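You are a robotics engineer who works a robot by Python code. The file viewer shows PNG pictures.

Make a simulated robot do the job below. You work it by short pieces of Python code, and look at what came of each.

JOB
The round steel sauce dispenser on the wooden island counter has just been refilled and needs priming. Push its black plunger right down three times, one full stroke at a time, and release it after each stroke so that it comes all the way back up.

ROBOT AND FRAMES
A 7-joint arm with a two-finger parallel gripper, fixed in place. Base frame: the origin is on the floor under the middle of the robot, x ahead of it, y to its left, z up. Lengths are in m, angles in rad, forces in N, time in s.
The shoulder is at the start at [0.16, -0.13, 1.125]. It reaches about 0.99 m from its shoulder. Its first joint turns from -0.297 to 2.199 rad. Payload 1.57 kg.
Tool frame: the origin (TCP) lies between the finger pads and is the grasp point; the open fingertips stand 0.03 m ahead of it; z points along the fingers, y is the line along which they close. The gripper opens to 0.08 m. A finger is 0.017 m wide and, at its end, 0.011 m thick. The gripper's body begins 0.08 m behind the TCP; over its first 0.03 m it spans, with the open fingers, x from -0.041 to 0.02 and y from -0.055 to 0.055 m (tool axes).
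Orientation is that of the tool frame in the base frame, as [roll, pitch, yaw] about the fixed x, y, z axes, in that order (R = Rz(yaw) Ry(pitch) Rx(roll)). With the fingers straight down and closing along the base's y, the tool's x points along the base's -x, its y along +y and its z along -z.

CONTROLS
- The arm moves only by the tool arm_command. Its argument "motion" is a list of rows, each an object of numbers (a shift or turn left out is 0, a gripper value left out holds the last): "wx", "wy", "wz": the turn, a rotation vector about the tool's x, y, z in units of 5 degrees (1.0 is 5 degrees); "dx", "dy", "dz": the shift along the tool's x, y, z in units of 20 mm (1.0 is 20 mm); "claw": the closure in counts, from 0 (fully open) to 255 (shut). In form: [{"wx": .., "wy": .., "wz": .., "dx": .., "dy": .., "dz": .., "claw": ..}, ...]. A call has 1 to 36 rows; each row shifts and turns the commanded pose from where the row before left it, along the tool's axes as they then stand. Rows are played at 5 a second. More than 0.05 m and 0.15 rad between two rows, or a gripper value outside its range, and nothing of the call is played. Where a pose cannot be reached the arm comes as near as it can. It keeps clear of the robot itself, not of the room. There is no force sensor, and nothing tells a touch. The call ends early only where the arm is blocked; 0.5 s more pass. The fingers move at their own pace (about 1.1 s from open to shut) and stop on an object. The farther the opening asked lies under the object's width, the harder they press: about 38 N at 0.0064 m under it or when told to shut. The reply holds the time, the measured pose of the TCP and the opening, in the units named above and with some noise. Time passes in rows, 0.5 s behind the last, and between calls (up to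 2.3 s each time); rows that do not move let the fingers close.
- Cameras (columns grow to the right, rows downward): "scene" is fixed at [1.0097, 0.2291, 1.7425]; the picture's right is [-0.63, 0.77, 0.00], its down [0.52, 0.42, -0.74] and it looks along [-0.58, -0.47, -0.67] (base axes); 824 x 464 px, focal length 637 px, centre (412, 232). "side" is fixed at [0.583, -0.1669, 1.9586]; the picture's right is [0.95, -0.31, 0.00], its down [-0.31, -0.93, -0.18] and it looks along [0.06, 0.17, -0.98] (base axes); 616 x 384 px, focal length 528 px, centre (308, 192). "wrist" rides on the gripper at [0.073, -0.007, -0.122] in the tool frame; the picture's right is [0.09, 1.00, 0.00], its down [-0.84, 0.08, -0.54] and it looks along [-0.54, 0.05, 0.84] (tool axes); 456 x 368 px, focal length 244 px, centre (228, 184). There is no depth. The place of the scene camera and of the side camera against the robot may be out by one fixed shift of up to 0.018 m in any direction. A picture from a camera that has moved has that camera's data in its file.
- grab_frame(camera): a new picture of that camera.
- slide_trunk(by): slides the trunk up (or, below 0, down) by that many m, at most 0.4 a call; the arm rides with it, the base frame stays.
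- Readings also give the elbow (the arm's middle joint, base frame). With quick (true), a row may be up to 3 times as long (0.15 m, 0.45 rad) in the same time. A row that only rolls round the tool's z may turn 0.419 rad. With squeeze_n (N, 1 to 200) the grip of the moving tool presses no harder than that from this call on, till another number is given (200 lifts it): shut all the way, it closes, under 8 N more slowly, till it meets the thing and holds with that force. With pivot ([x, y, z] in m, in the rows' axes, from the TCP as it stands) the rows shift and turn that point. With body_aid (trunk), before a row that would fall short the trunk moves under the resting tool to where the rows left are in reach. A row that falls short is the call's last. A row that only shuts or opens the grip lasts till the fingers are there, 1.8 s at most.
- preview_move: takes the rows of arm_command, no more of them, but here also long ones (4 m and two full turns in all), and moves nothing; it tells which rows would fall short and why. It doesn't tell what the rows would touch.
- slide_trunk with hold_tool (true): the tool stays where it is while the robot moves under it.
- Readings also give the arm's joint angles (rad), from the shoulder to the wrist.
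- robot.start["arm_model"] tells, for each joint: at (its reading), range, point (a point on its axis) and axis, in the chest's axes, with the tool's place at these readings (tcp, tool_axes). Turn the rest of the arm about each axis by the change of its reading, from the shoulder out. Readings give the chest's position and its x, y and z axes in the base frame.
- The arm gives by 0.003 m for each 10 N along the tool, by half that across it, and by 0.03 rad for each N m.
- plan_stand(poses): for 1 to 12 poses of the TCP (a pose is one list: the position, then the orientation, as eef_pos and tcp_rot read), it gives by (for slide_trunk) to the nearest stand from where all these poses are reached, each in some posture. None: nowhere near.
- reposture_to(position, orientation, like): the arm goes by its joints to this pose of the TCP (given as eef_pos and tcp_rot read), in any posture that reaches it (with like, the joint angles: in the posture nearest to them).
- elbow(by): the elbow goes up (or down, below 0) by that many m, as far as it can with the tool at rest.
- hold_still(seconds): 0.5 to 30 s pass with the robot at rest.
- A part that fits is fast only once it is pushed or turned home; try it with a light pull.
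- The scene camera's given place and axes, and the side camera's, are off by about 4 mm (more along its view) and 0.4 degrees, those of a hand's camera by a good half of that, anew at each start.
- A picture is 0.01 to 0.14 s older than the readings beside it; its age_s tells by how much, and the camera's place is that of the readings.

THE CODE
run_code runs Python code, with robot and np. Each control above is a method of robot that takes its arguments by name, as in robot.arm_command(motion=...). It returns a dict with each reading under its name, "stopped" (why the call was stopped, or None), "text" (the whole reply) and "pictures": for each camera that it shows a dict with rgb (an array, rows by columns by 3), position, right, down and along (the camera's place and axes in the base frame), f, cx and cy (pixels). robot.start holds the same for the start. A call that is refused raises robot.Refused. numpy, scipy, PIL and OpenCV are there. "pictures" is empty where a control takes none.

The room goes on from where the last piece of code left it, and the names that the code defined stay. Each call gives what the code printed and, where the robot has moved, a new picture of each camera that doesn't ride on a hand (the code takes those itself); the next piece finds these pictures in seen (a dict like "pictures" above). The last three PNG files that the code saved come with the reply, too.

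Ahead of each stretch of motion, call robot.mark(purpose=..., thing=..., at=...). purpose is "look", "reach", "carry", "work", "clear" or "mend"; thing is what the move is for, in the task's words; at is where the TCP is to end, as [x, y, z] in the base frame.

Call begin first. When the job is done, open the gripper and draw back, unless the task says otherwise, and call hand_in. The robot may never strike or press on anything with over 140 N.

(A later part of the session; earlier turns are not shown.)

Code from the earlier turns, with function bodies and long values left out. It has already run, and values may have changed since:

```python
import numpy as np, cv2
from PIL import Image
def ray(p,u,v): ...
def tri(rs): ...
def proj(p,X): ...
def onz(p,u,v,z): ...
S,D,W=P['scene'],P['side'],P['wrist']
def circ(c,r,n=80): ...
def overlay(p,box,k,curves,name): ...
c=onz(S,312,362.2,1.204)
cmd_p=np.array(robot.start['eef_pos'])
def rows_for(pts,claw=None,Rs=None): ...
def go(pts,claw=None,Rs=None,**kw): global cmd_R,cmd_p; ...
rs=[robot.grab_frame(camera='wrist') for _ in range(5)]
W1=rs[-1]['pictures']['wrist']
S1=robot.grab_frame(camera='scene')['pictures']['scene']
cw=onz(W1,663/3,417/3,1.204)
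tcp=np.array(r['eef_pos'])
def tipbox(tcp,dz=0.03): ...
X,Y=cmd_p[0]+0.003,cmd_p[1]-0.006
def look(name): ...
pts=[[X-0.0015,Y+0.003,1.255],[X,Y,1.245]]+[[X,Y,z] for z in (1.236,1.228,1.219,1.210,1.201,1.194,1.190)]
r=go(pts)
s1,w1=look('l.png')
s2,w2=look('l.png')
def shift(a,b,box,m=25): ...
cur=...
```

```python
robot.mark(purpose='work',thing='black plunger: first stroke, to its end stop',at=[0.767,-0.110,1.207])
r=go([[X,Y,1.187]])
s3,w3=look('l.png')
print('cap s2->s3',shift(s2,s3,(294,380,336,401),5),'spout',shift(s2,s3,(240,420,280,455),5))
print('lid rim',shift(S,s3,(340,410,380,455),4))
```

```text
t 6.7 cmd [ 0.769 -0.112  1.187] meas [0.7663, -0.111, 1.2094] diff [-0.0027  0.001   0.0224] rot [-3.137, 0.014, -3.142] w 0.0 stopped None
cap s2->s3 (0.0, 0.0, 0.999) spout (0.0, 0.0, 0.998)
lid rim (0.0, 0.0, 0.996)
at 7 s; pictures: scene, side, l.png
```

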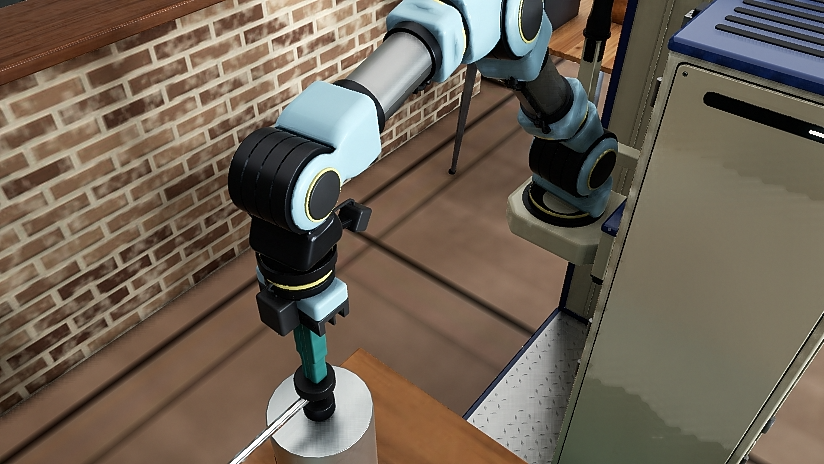

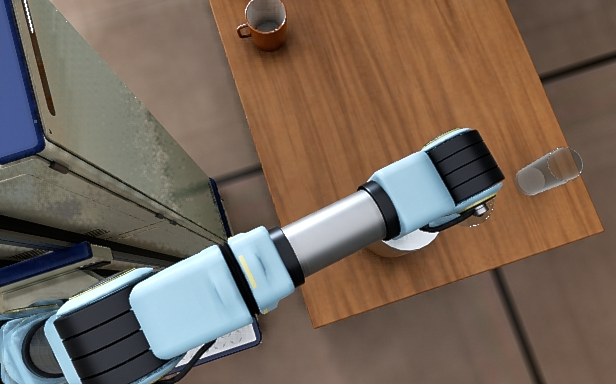

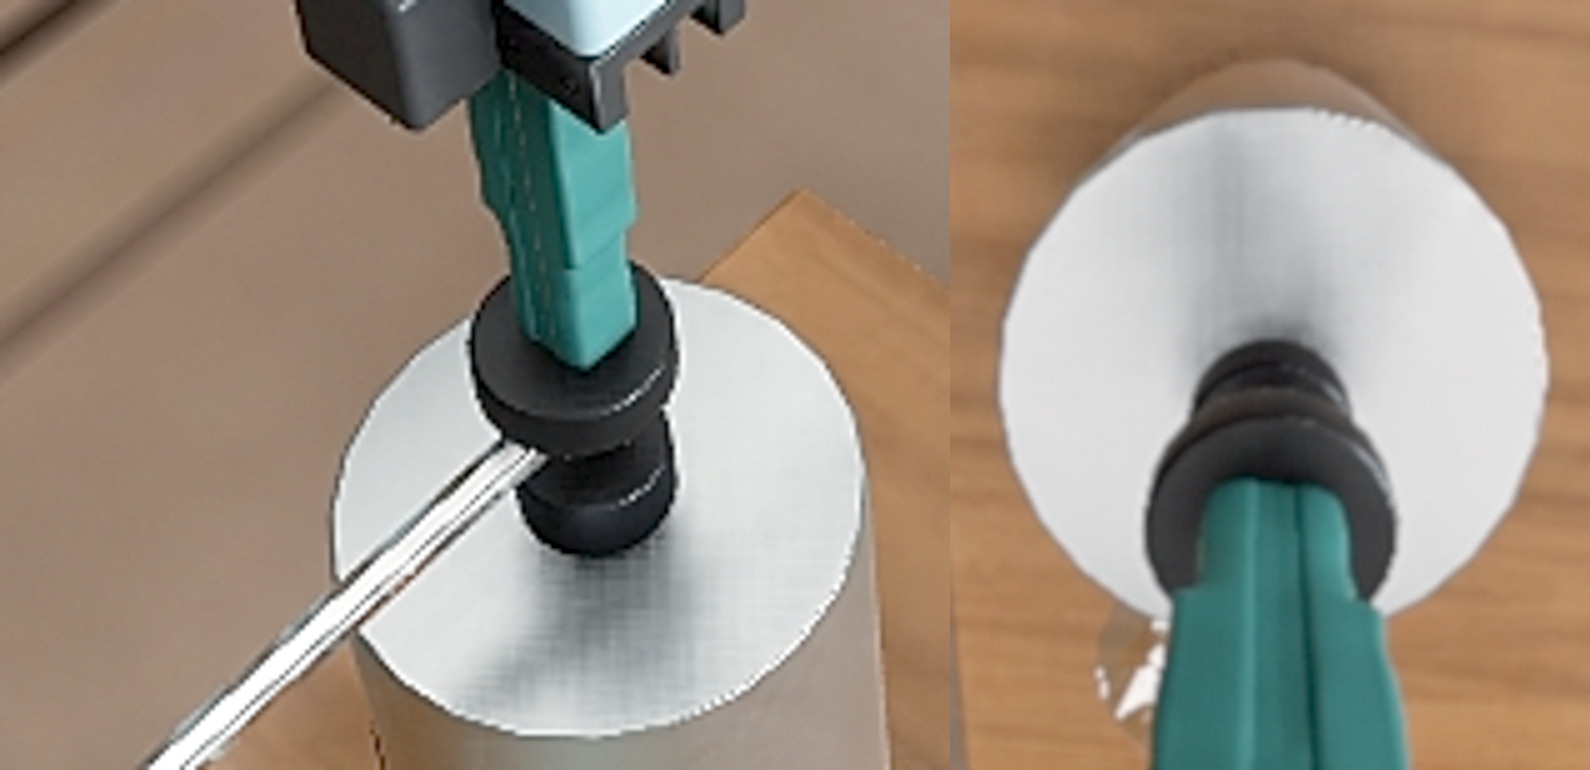

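```python
robot.mark(purpose='work',thing='black plunger: release after the first stroke',at=[0.768,-0.109,1.247])
r=go([[X,Y,z] for z in (1.197,1.211,1.225,1.238,1.245)])
s4,w4=look('l.png')
print('vs start: cap lower edge',shift(S,s4,(292,370,334,392),18),'spout',shift(S,s4,(225,410,265,455),18),'lid rim',shift(S,s4,(340,410,380,455),4))
```

```text
t 8.0 cmd [ 0.769 -0.112  1.245] meas [0.768, -0.1103, 1.2489] diff [-0.001   0.0017  0.0039] rot [3.141, 0.0, 3.14] w 0.0 stopped None
vs start: cap lower edge (0.0, 0.0, 0.993) spout (0.0, 0.0, 0.997) lid rim (0.0, 0.0, 0.998)
at 8 s; pictures: scene, side, l.png
```

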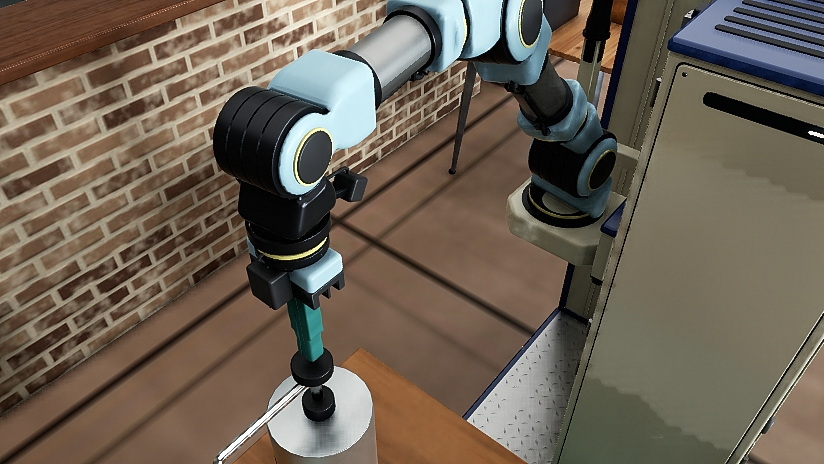

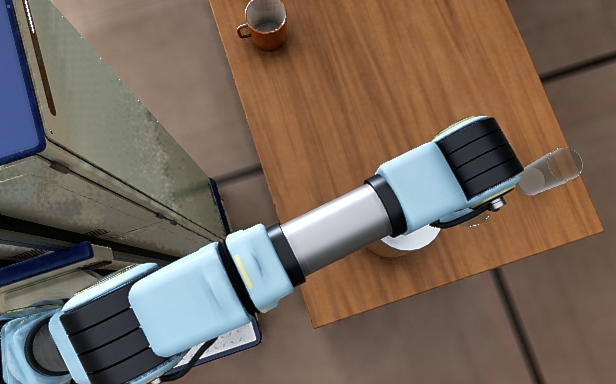

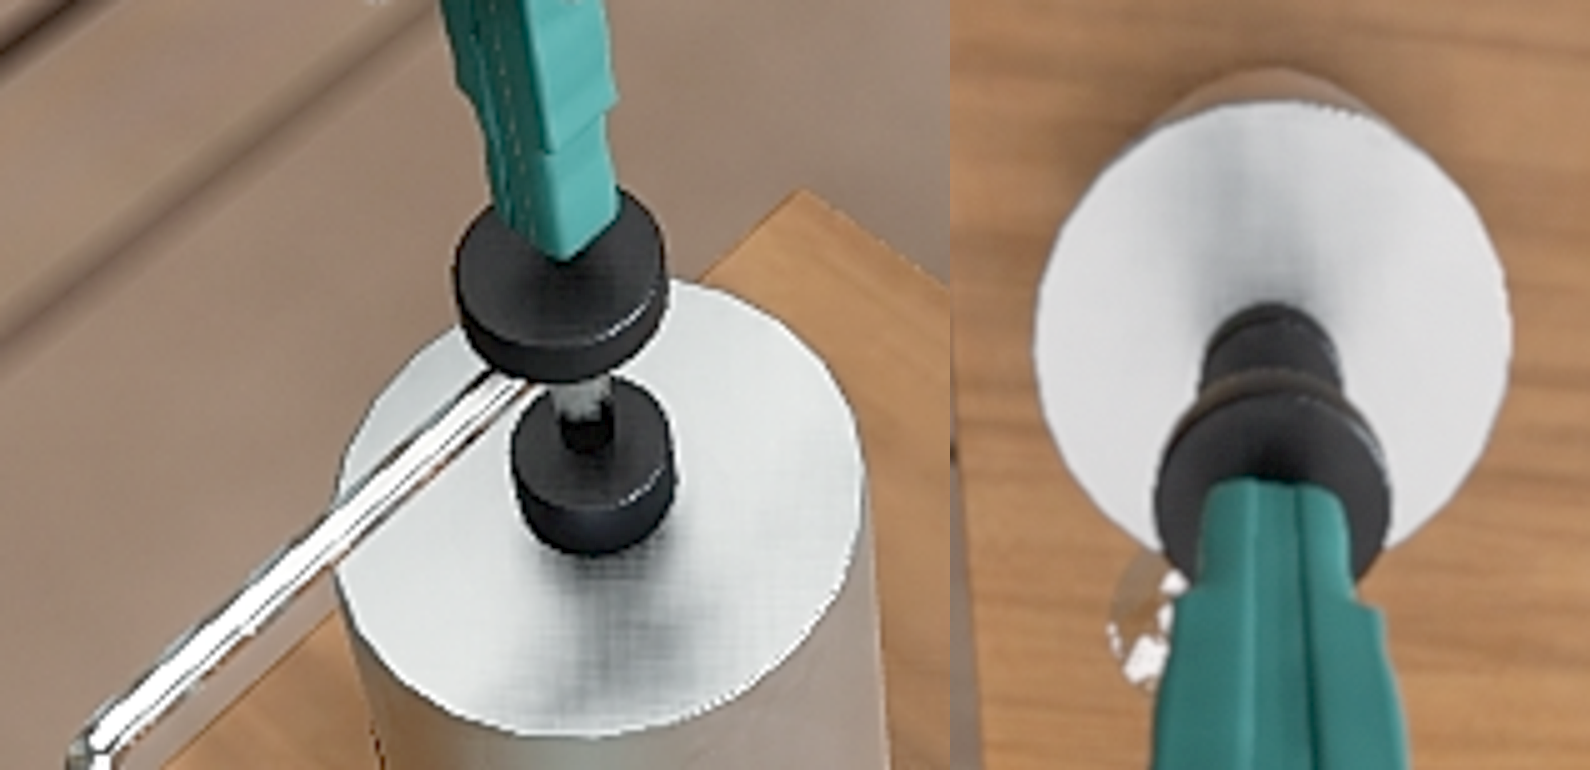

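```python
def press(n):
    robot.mark(purpose='work',thing=f'black plunger: {n} stroke down',at=[0.767,-0.110,1.209])
    r=go([[X,Y,z] for z in (1.238,1.228,1.217,1.207,1.199,1.195)])
    s,w=look('down.png')
    sh=shift(s3,s,(294,380,336,401),8);print('cap vs end stop',sh)
    if r['eef_pos'][2]>1.2101 or sh[1]<-0.3:
        r=go([[X,Y,1.189]]);s,w=look('down.png');sh=shift(s3,s,(294,380,336,401),8);print('cap vs end stop',sh)
    return r['eef_pos'][2]<=1.2101 and sh[1]>=-0.3
ok=press('second');print(ok)
if ok:
    robot.mark(purpose='work',thing='black plunger: release after the second stroke',at=[0.768,-0.109,1.247])
    r=go([[X,Y,z] for z in (1.202,1.214,1.227,1.238,1.244)])
    s5,w5=look('up.png')
    print('vs start: cap',shift(S,s5,(292,370,334,392),18),'spout',shift(S,s5,(225,410,265,455),18),'lid rim',shift(S,s5,(340,410,380,455),4))
```

```text
t 9.5 cmd [ 0.769 -0.112  1.195] meas [0.7696, -0.1103, 1.2098] diff [0.0006 0.0017 0.0148] rot [-3.14, 0.011, 3.139] w 0.0 stopped None
cap vs end stop (0.0, 0.0, 0.997)
True
t 11.1 cmd [ 0.769 -0.112  1.244] meas [0.7672, -0.1117, 1.2464] diff [-0.0018  0.0003  0.0024] rot [-3.141, -0.002, 3.139] w 0.0 stopped None
vs start: cap (0.0, 0.0, 0.992) spout (0.0, 0.0, 0.997) lid rim (0.0, 0.0, 0.998)
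at 11 s; pictures: scene, side, down.png, up.png
```

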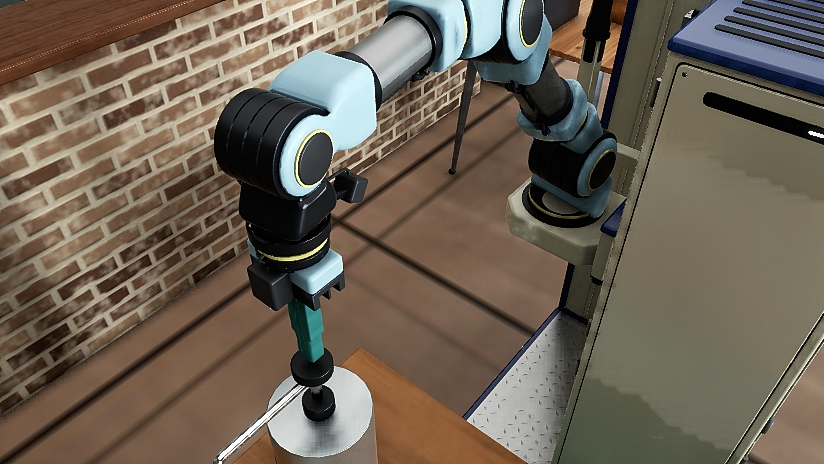

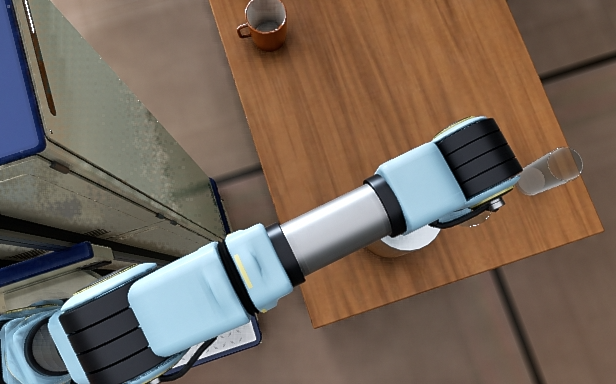

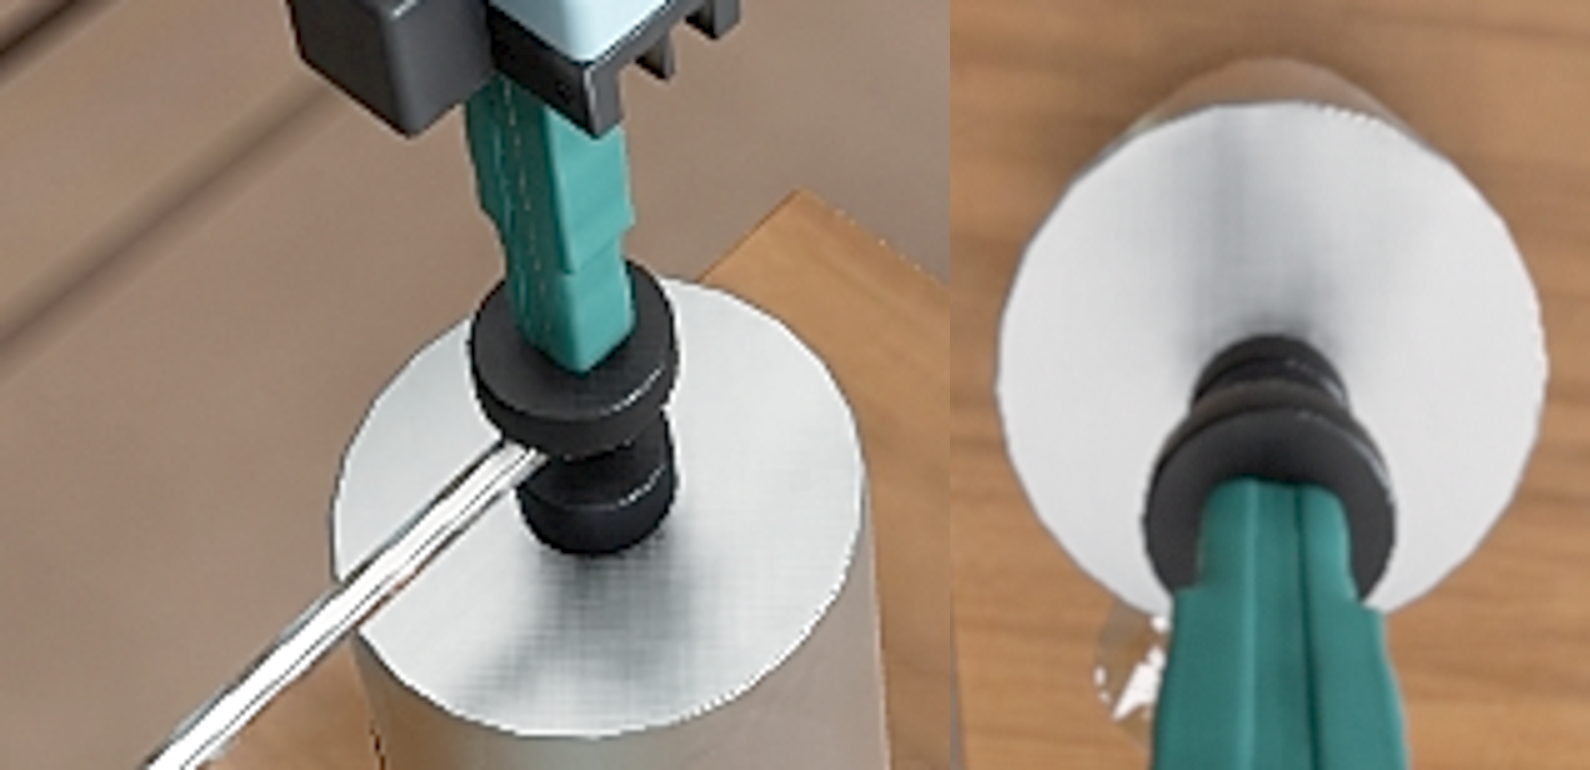

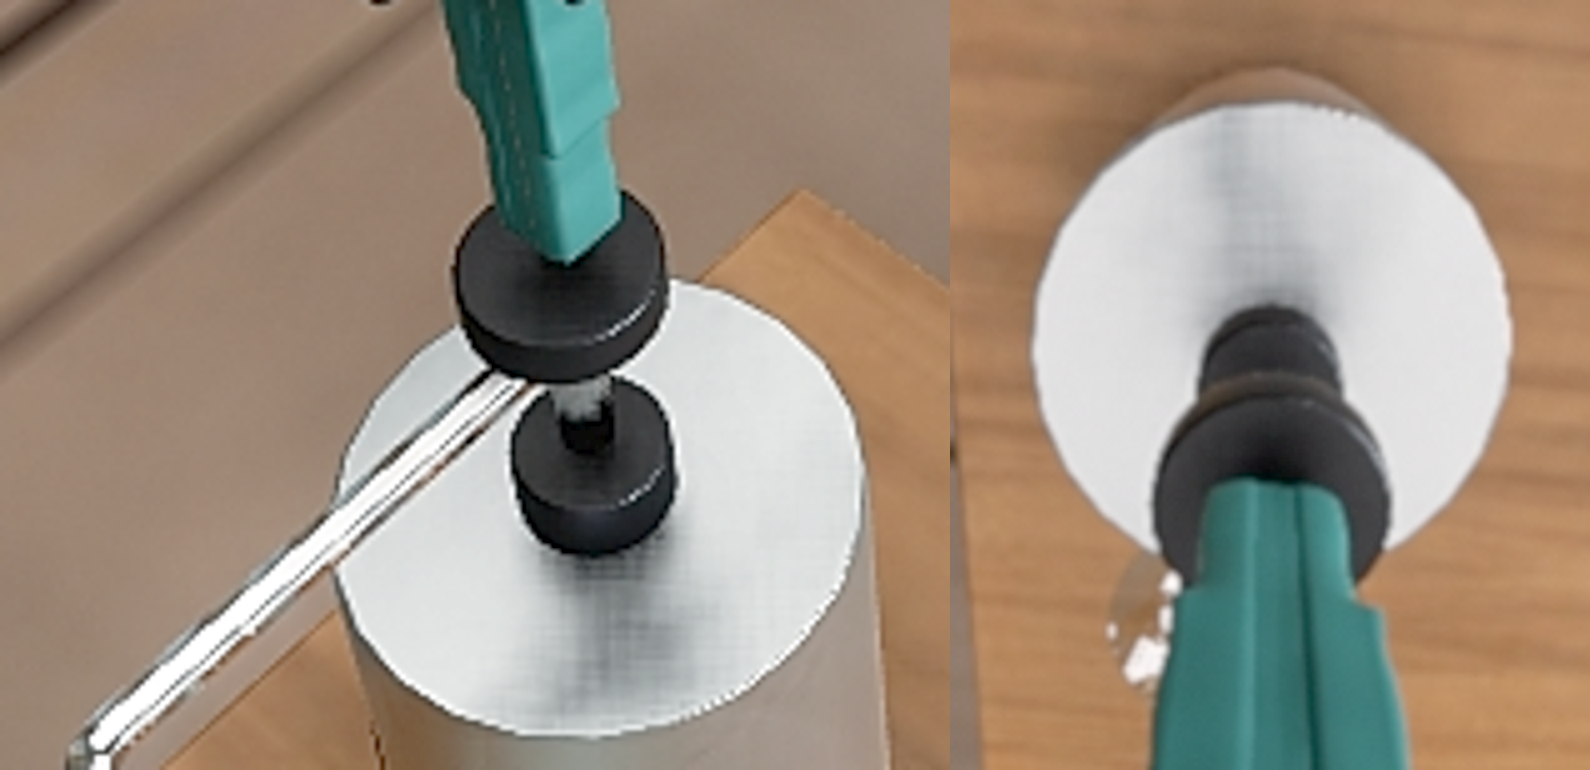

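```python
ok=press('third');print(ok)
if ok:
    pts=[[X,Y,z] for z in (1.202,1.214,1.228,1.245)]+[[X-0.002,Y,1.266],[X-0.012,Y+0.002,1.290],[X-0.032,Y+0.006,1.314],[X-0.060,Y+0.012,1.333],[X-0.088,Y+0.018,1.346],[X-0.108,Y+0.022,1.353],[X-0.116,Y+0.024,1.355]]
    robot.mark(purpose='clear',thing='black plunger: release after the third stroke and draw back',at=[float(v) for v in pts[-1]])
    r=go(pts,claw=[255]*4+[0]*7)
    s6,w6=look('up.png')
    print('vs start: cap',shift(S,s6,(290,345,336,392),18),'spout',shift(S,s6,(225,410,265,455),18),'lid rim',shift(S,s6,(340,410,380,455),4))
    d6=robot.grab_frame(camera='side')['pictures']['side']
    print('side: glass',shift(D,d6,(445,165,500,230),5),'tumbler',shift(D,d6,(512,145,586,198),5),'mug',shift(D,d6,(236,6,290,54),5))
    Image.fromarray(np.hstack([D['rgb'][140:280,340:600],d6['rgb'][140:280,340:600]])).resize((1560,420),Image.BICUBIC).save('side.png')
```

```text
t 12.4 cmd [ 0.769 -0.112  1.195] meas [0.7679, -0.1104, 1.2081] diff [-0.0011  0.0016  0.0131] rot [-3.141, 0.007, 3.141] w 0.0 stopped None
cap vs end stop (0.0, 0.0, 0.997)
True
t 15.1 cmd [ 0.653 -0.088  1.355] meas [0.6532, -0.0876, 1.3568] diff [0.0002 0.0004 0.0018] rot [3.141, -0.002, 3.138] w 0.08 stopped None
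vs start: cap (0.0, 0.0, 0.999) spout (0.0, 0.0, 0.994) lid rim (0.0, 0.0, 0.995)
side: glass (0.0, 0.0, 0.626) tumbler (0.0, 0.0, 0.997) mug (0.0, 0.0, 0.996)
at 15 s; pictures: scene, side, down.png, up.png, side.png
```

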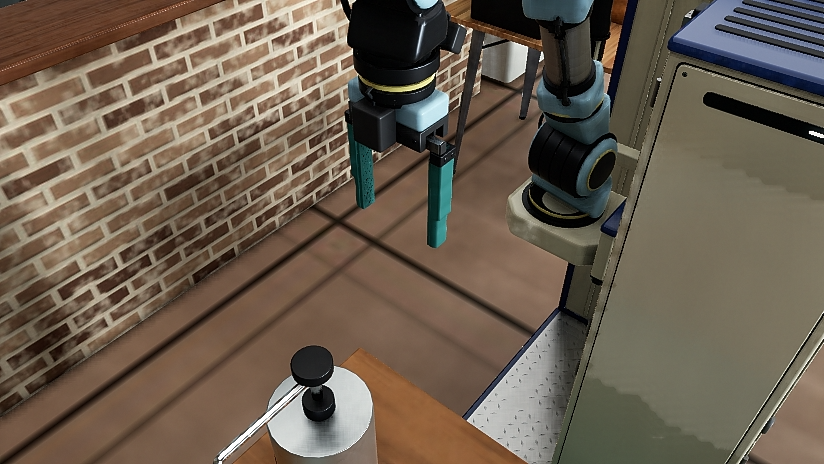

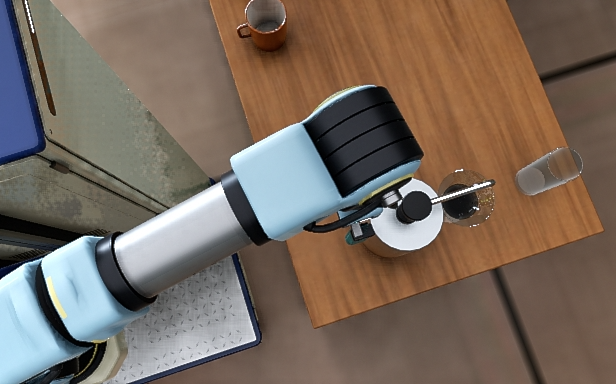

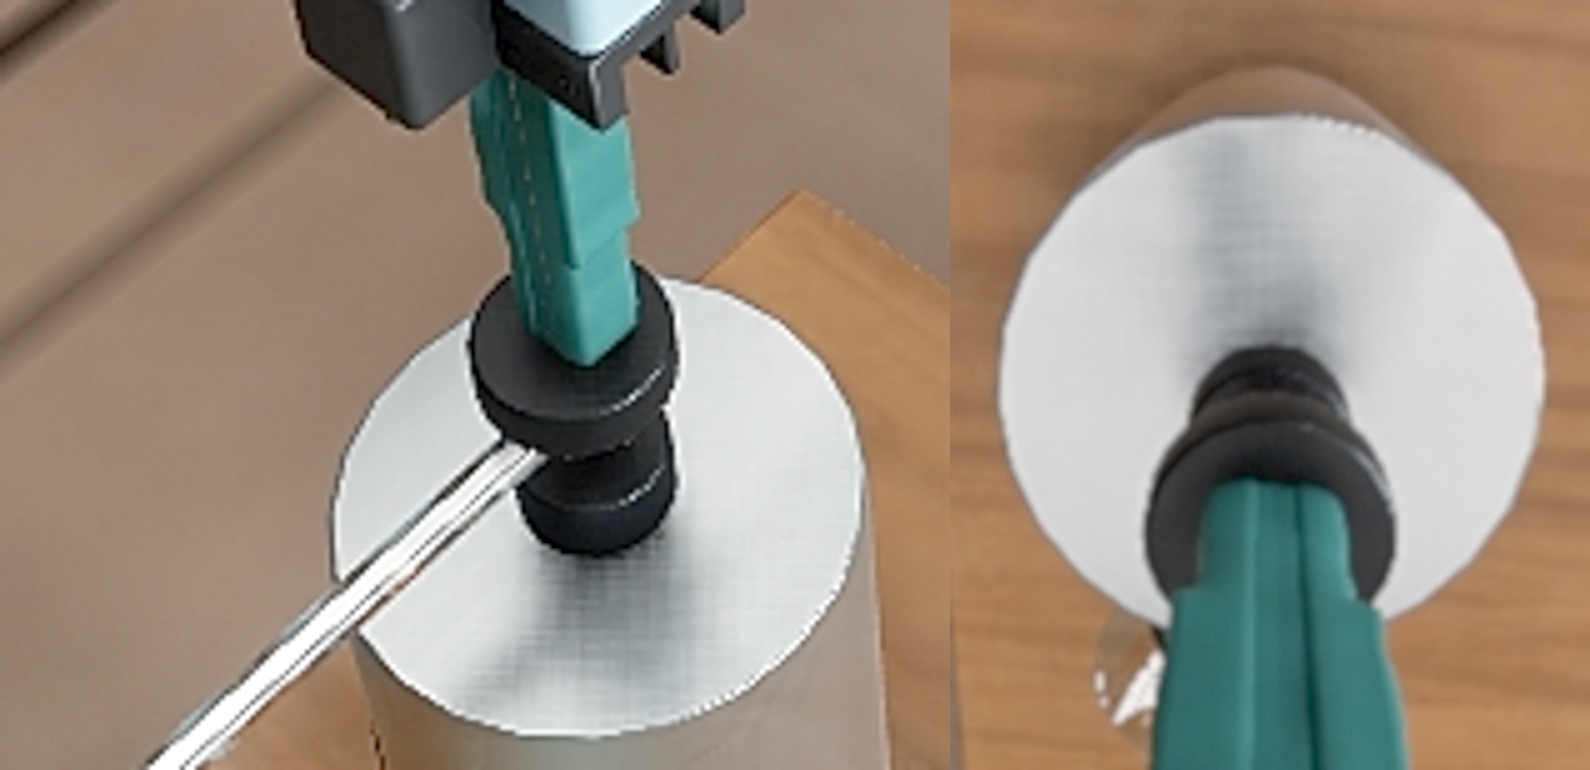

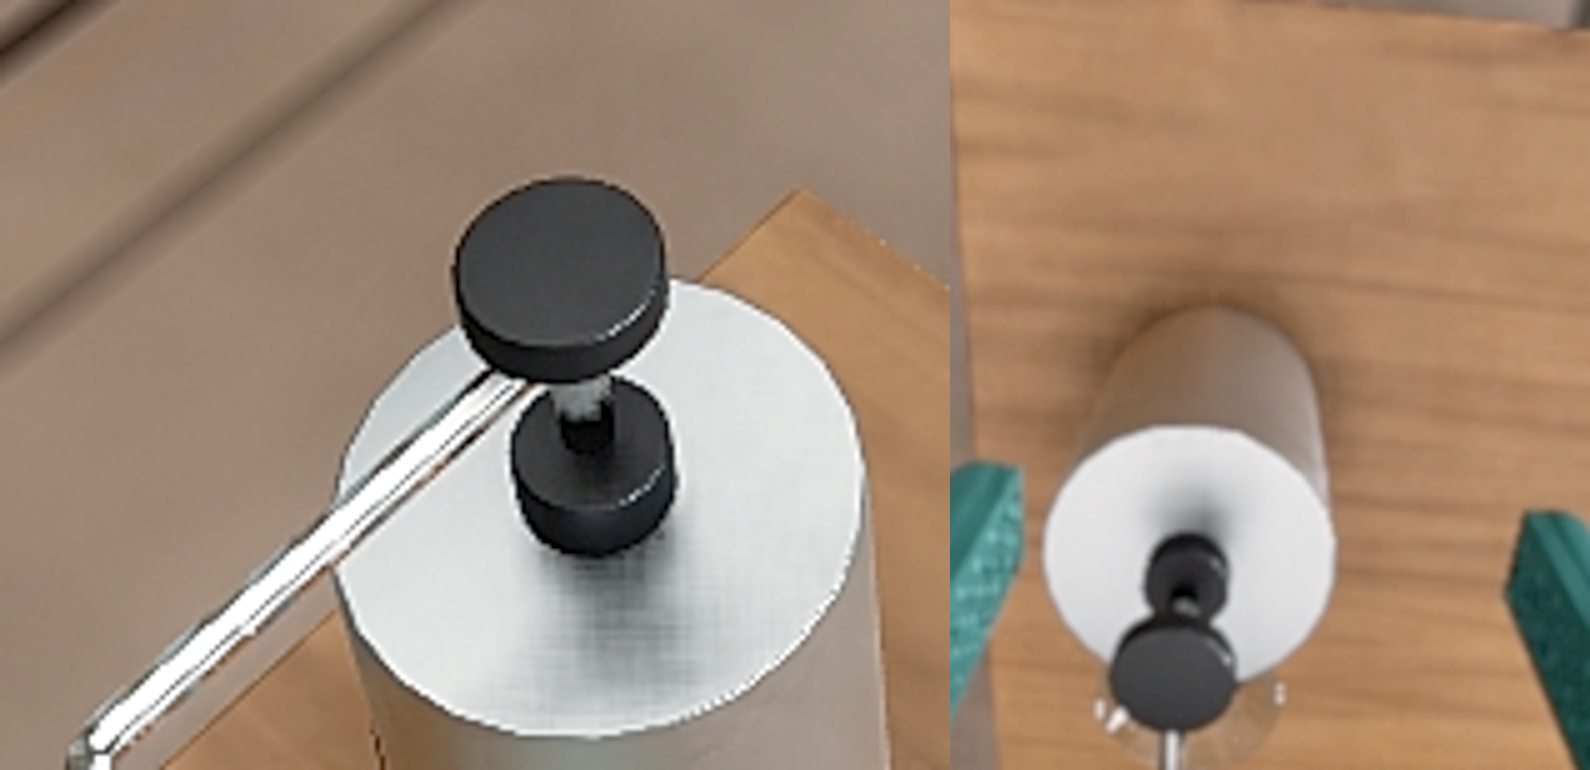

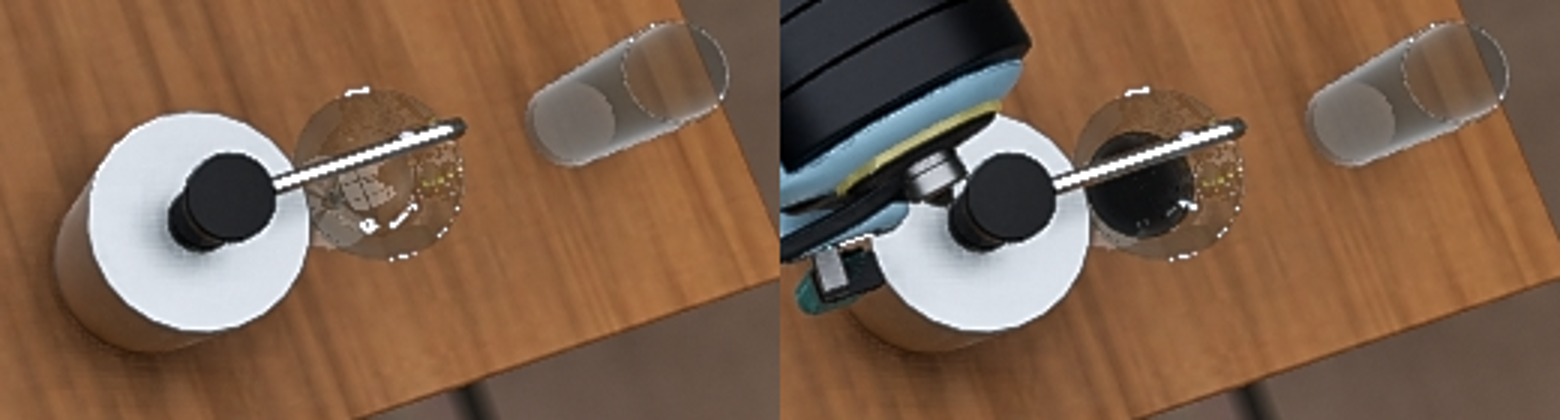

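Request:
hand_in()

```text
Handed in.
```

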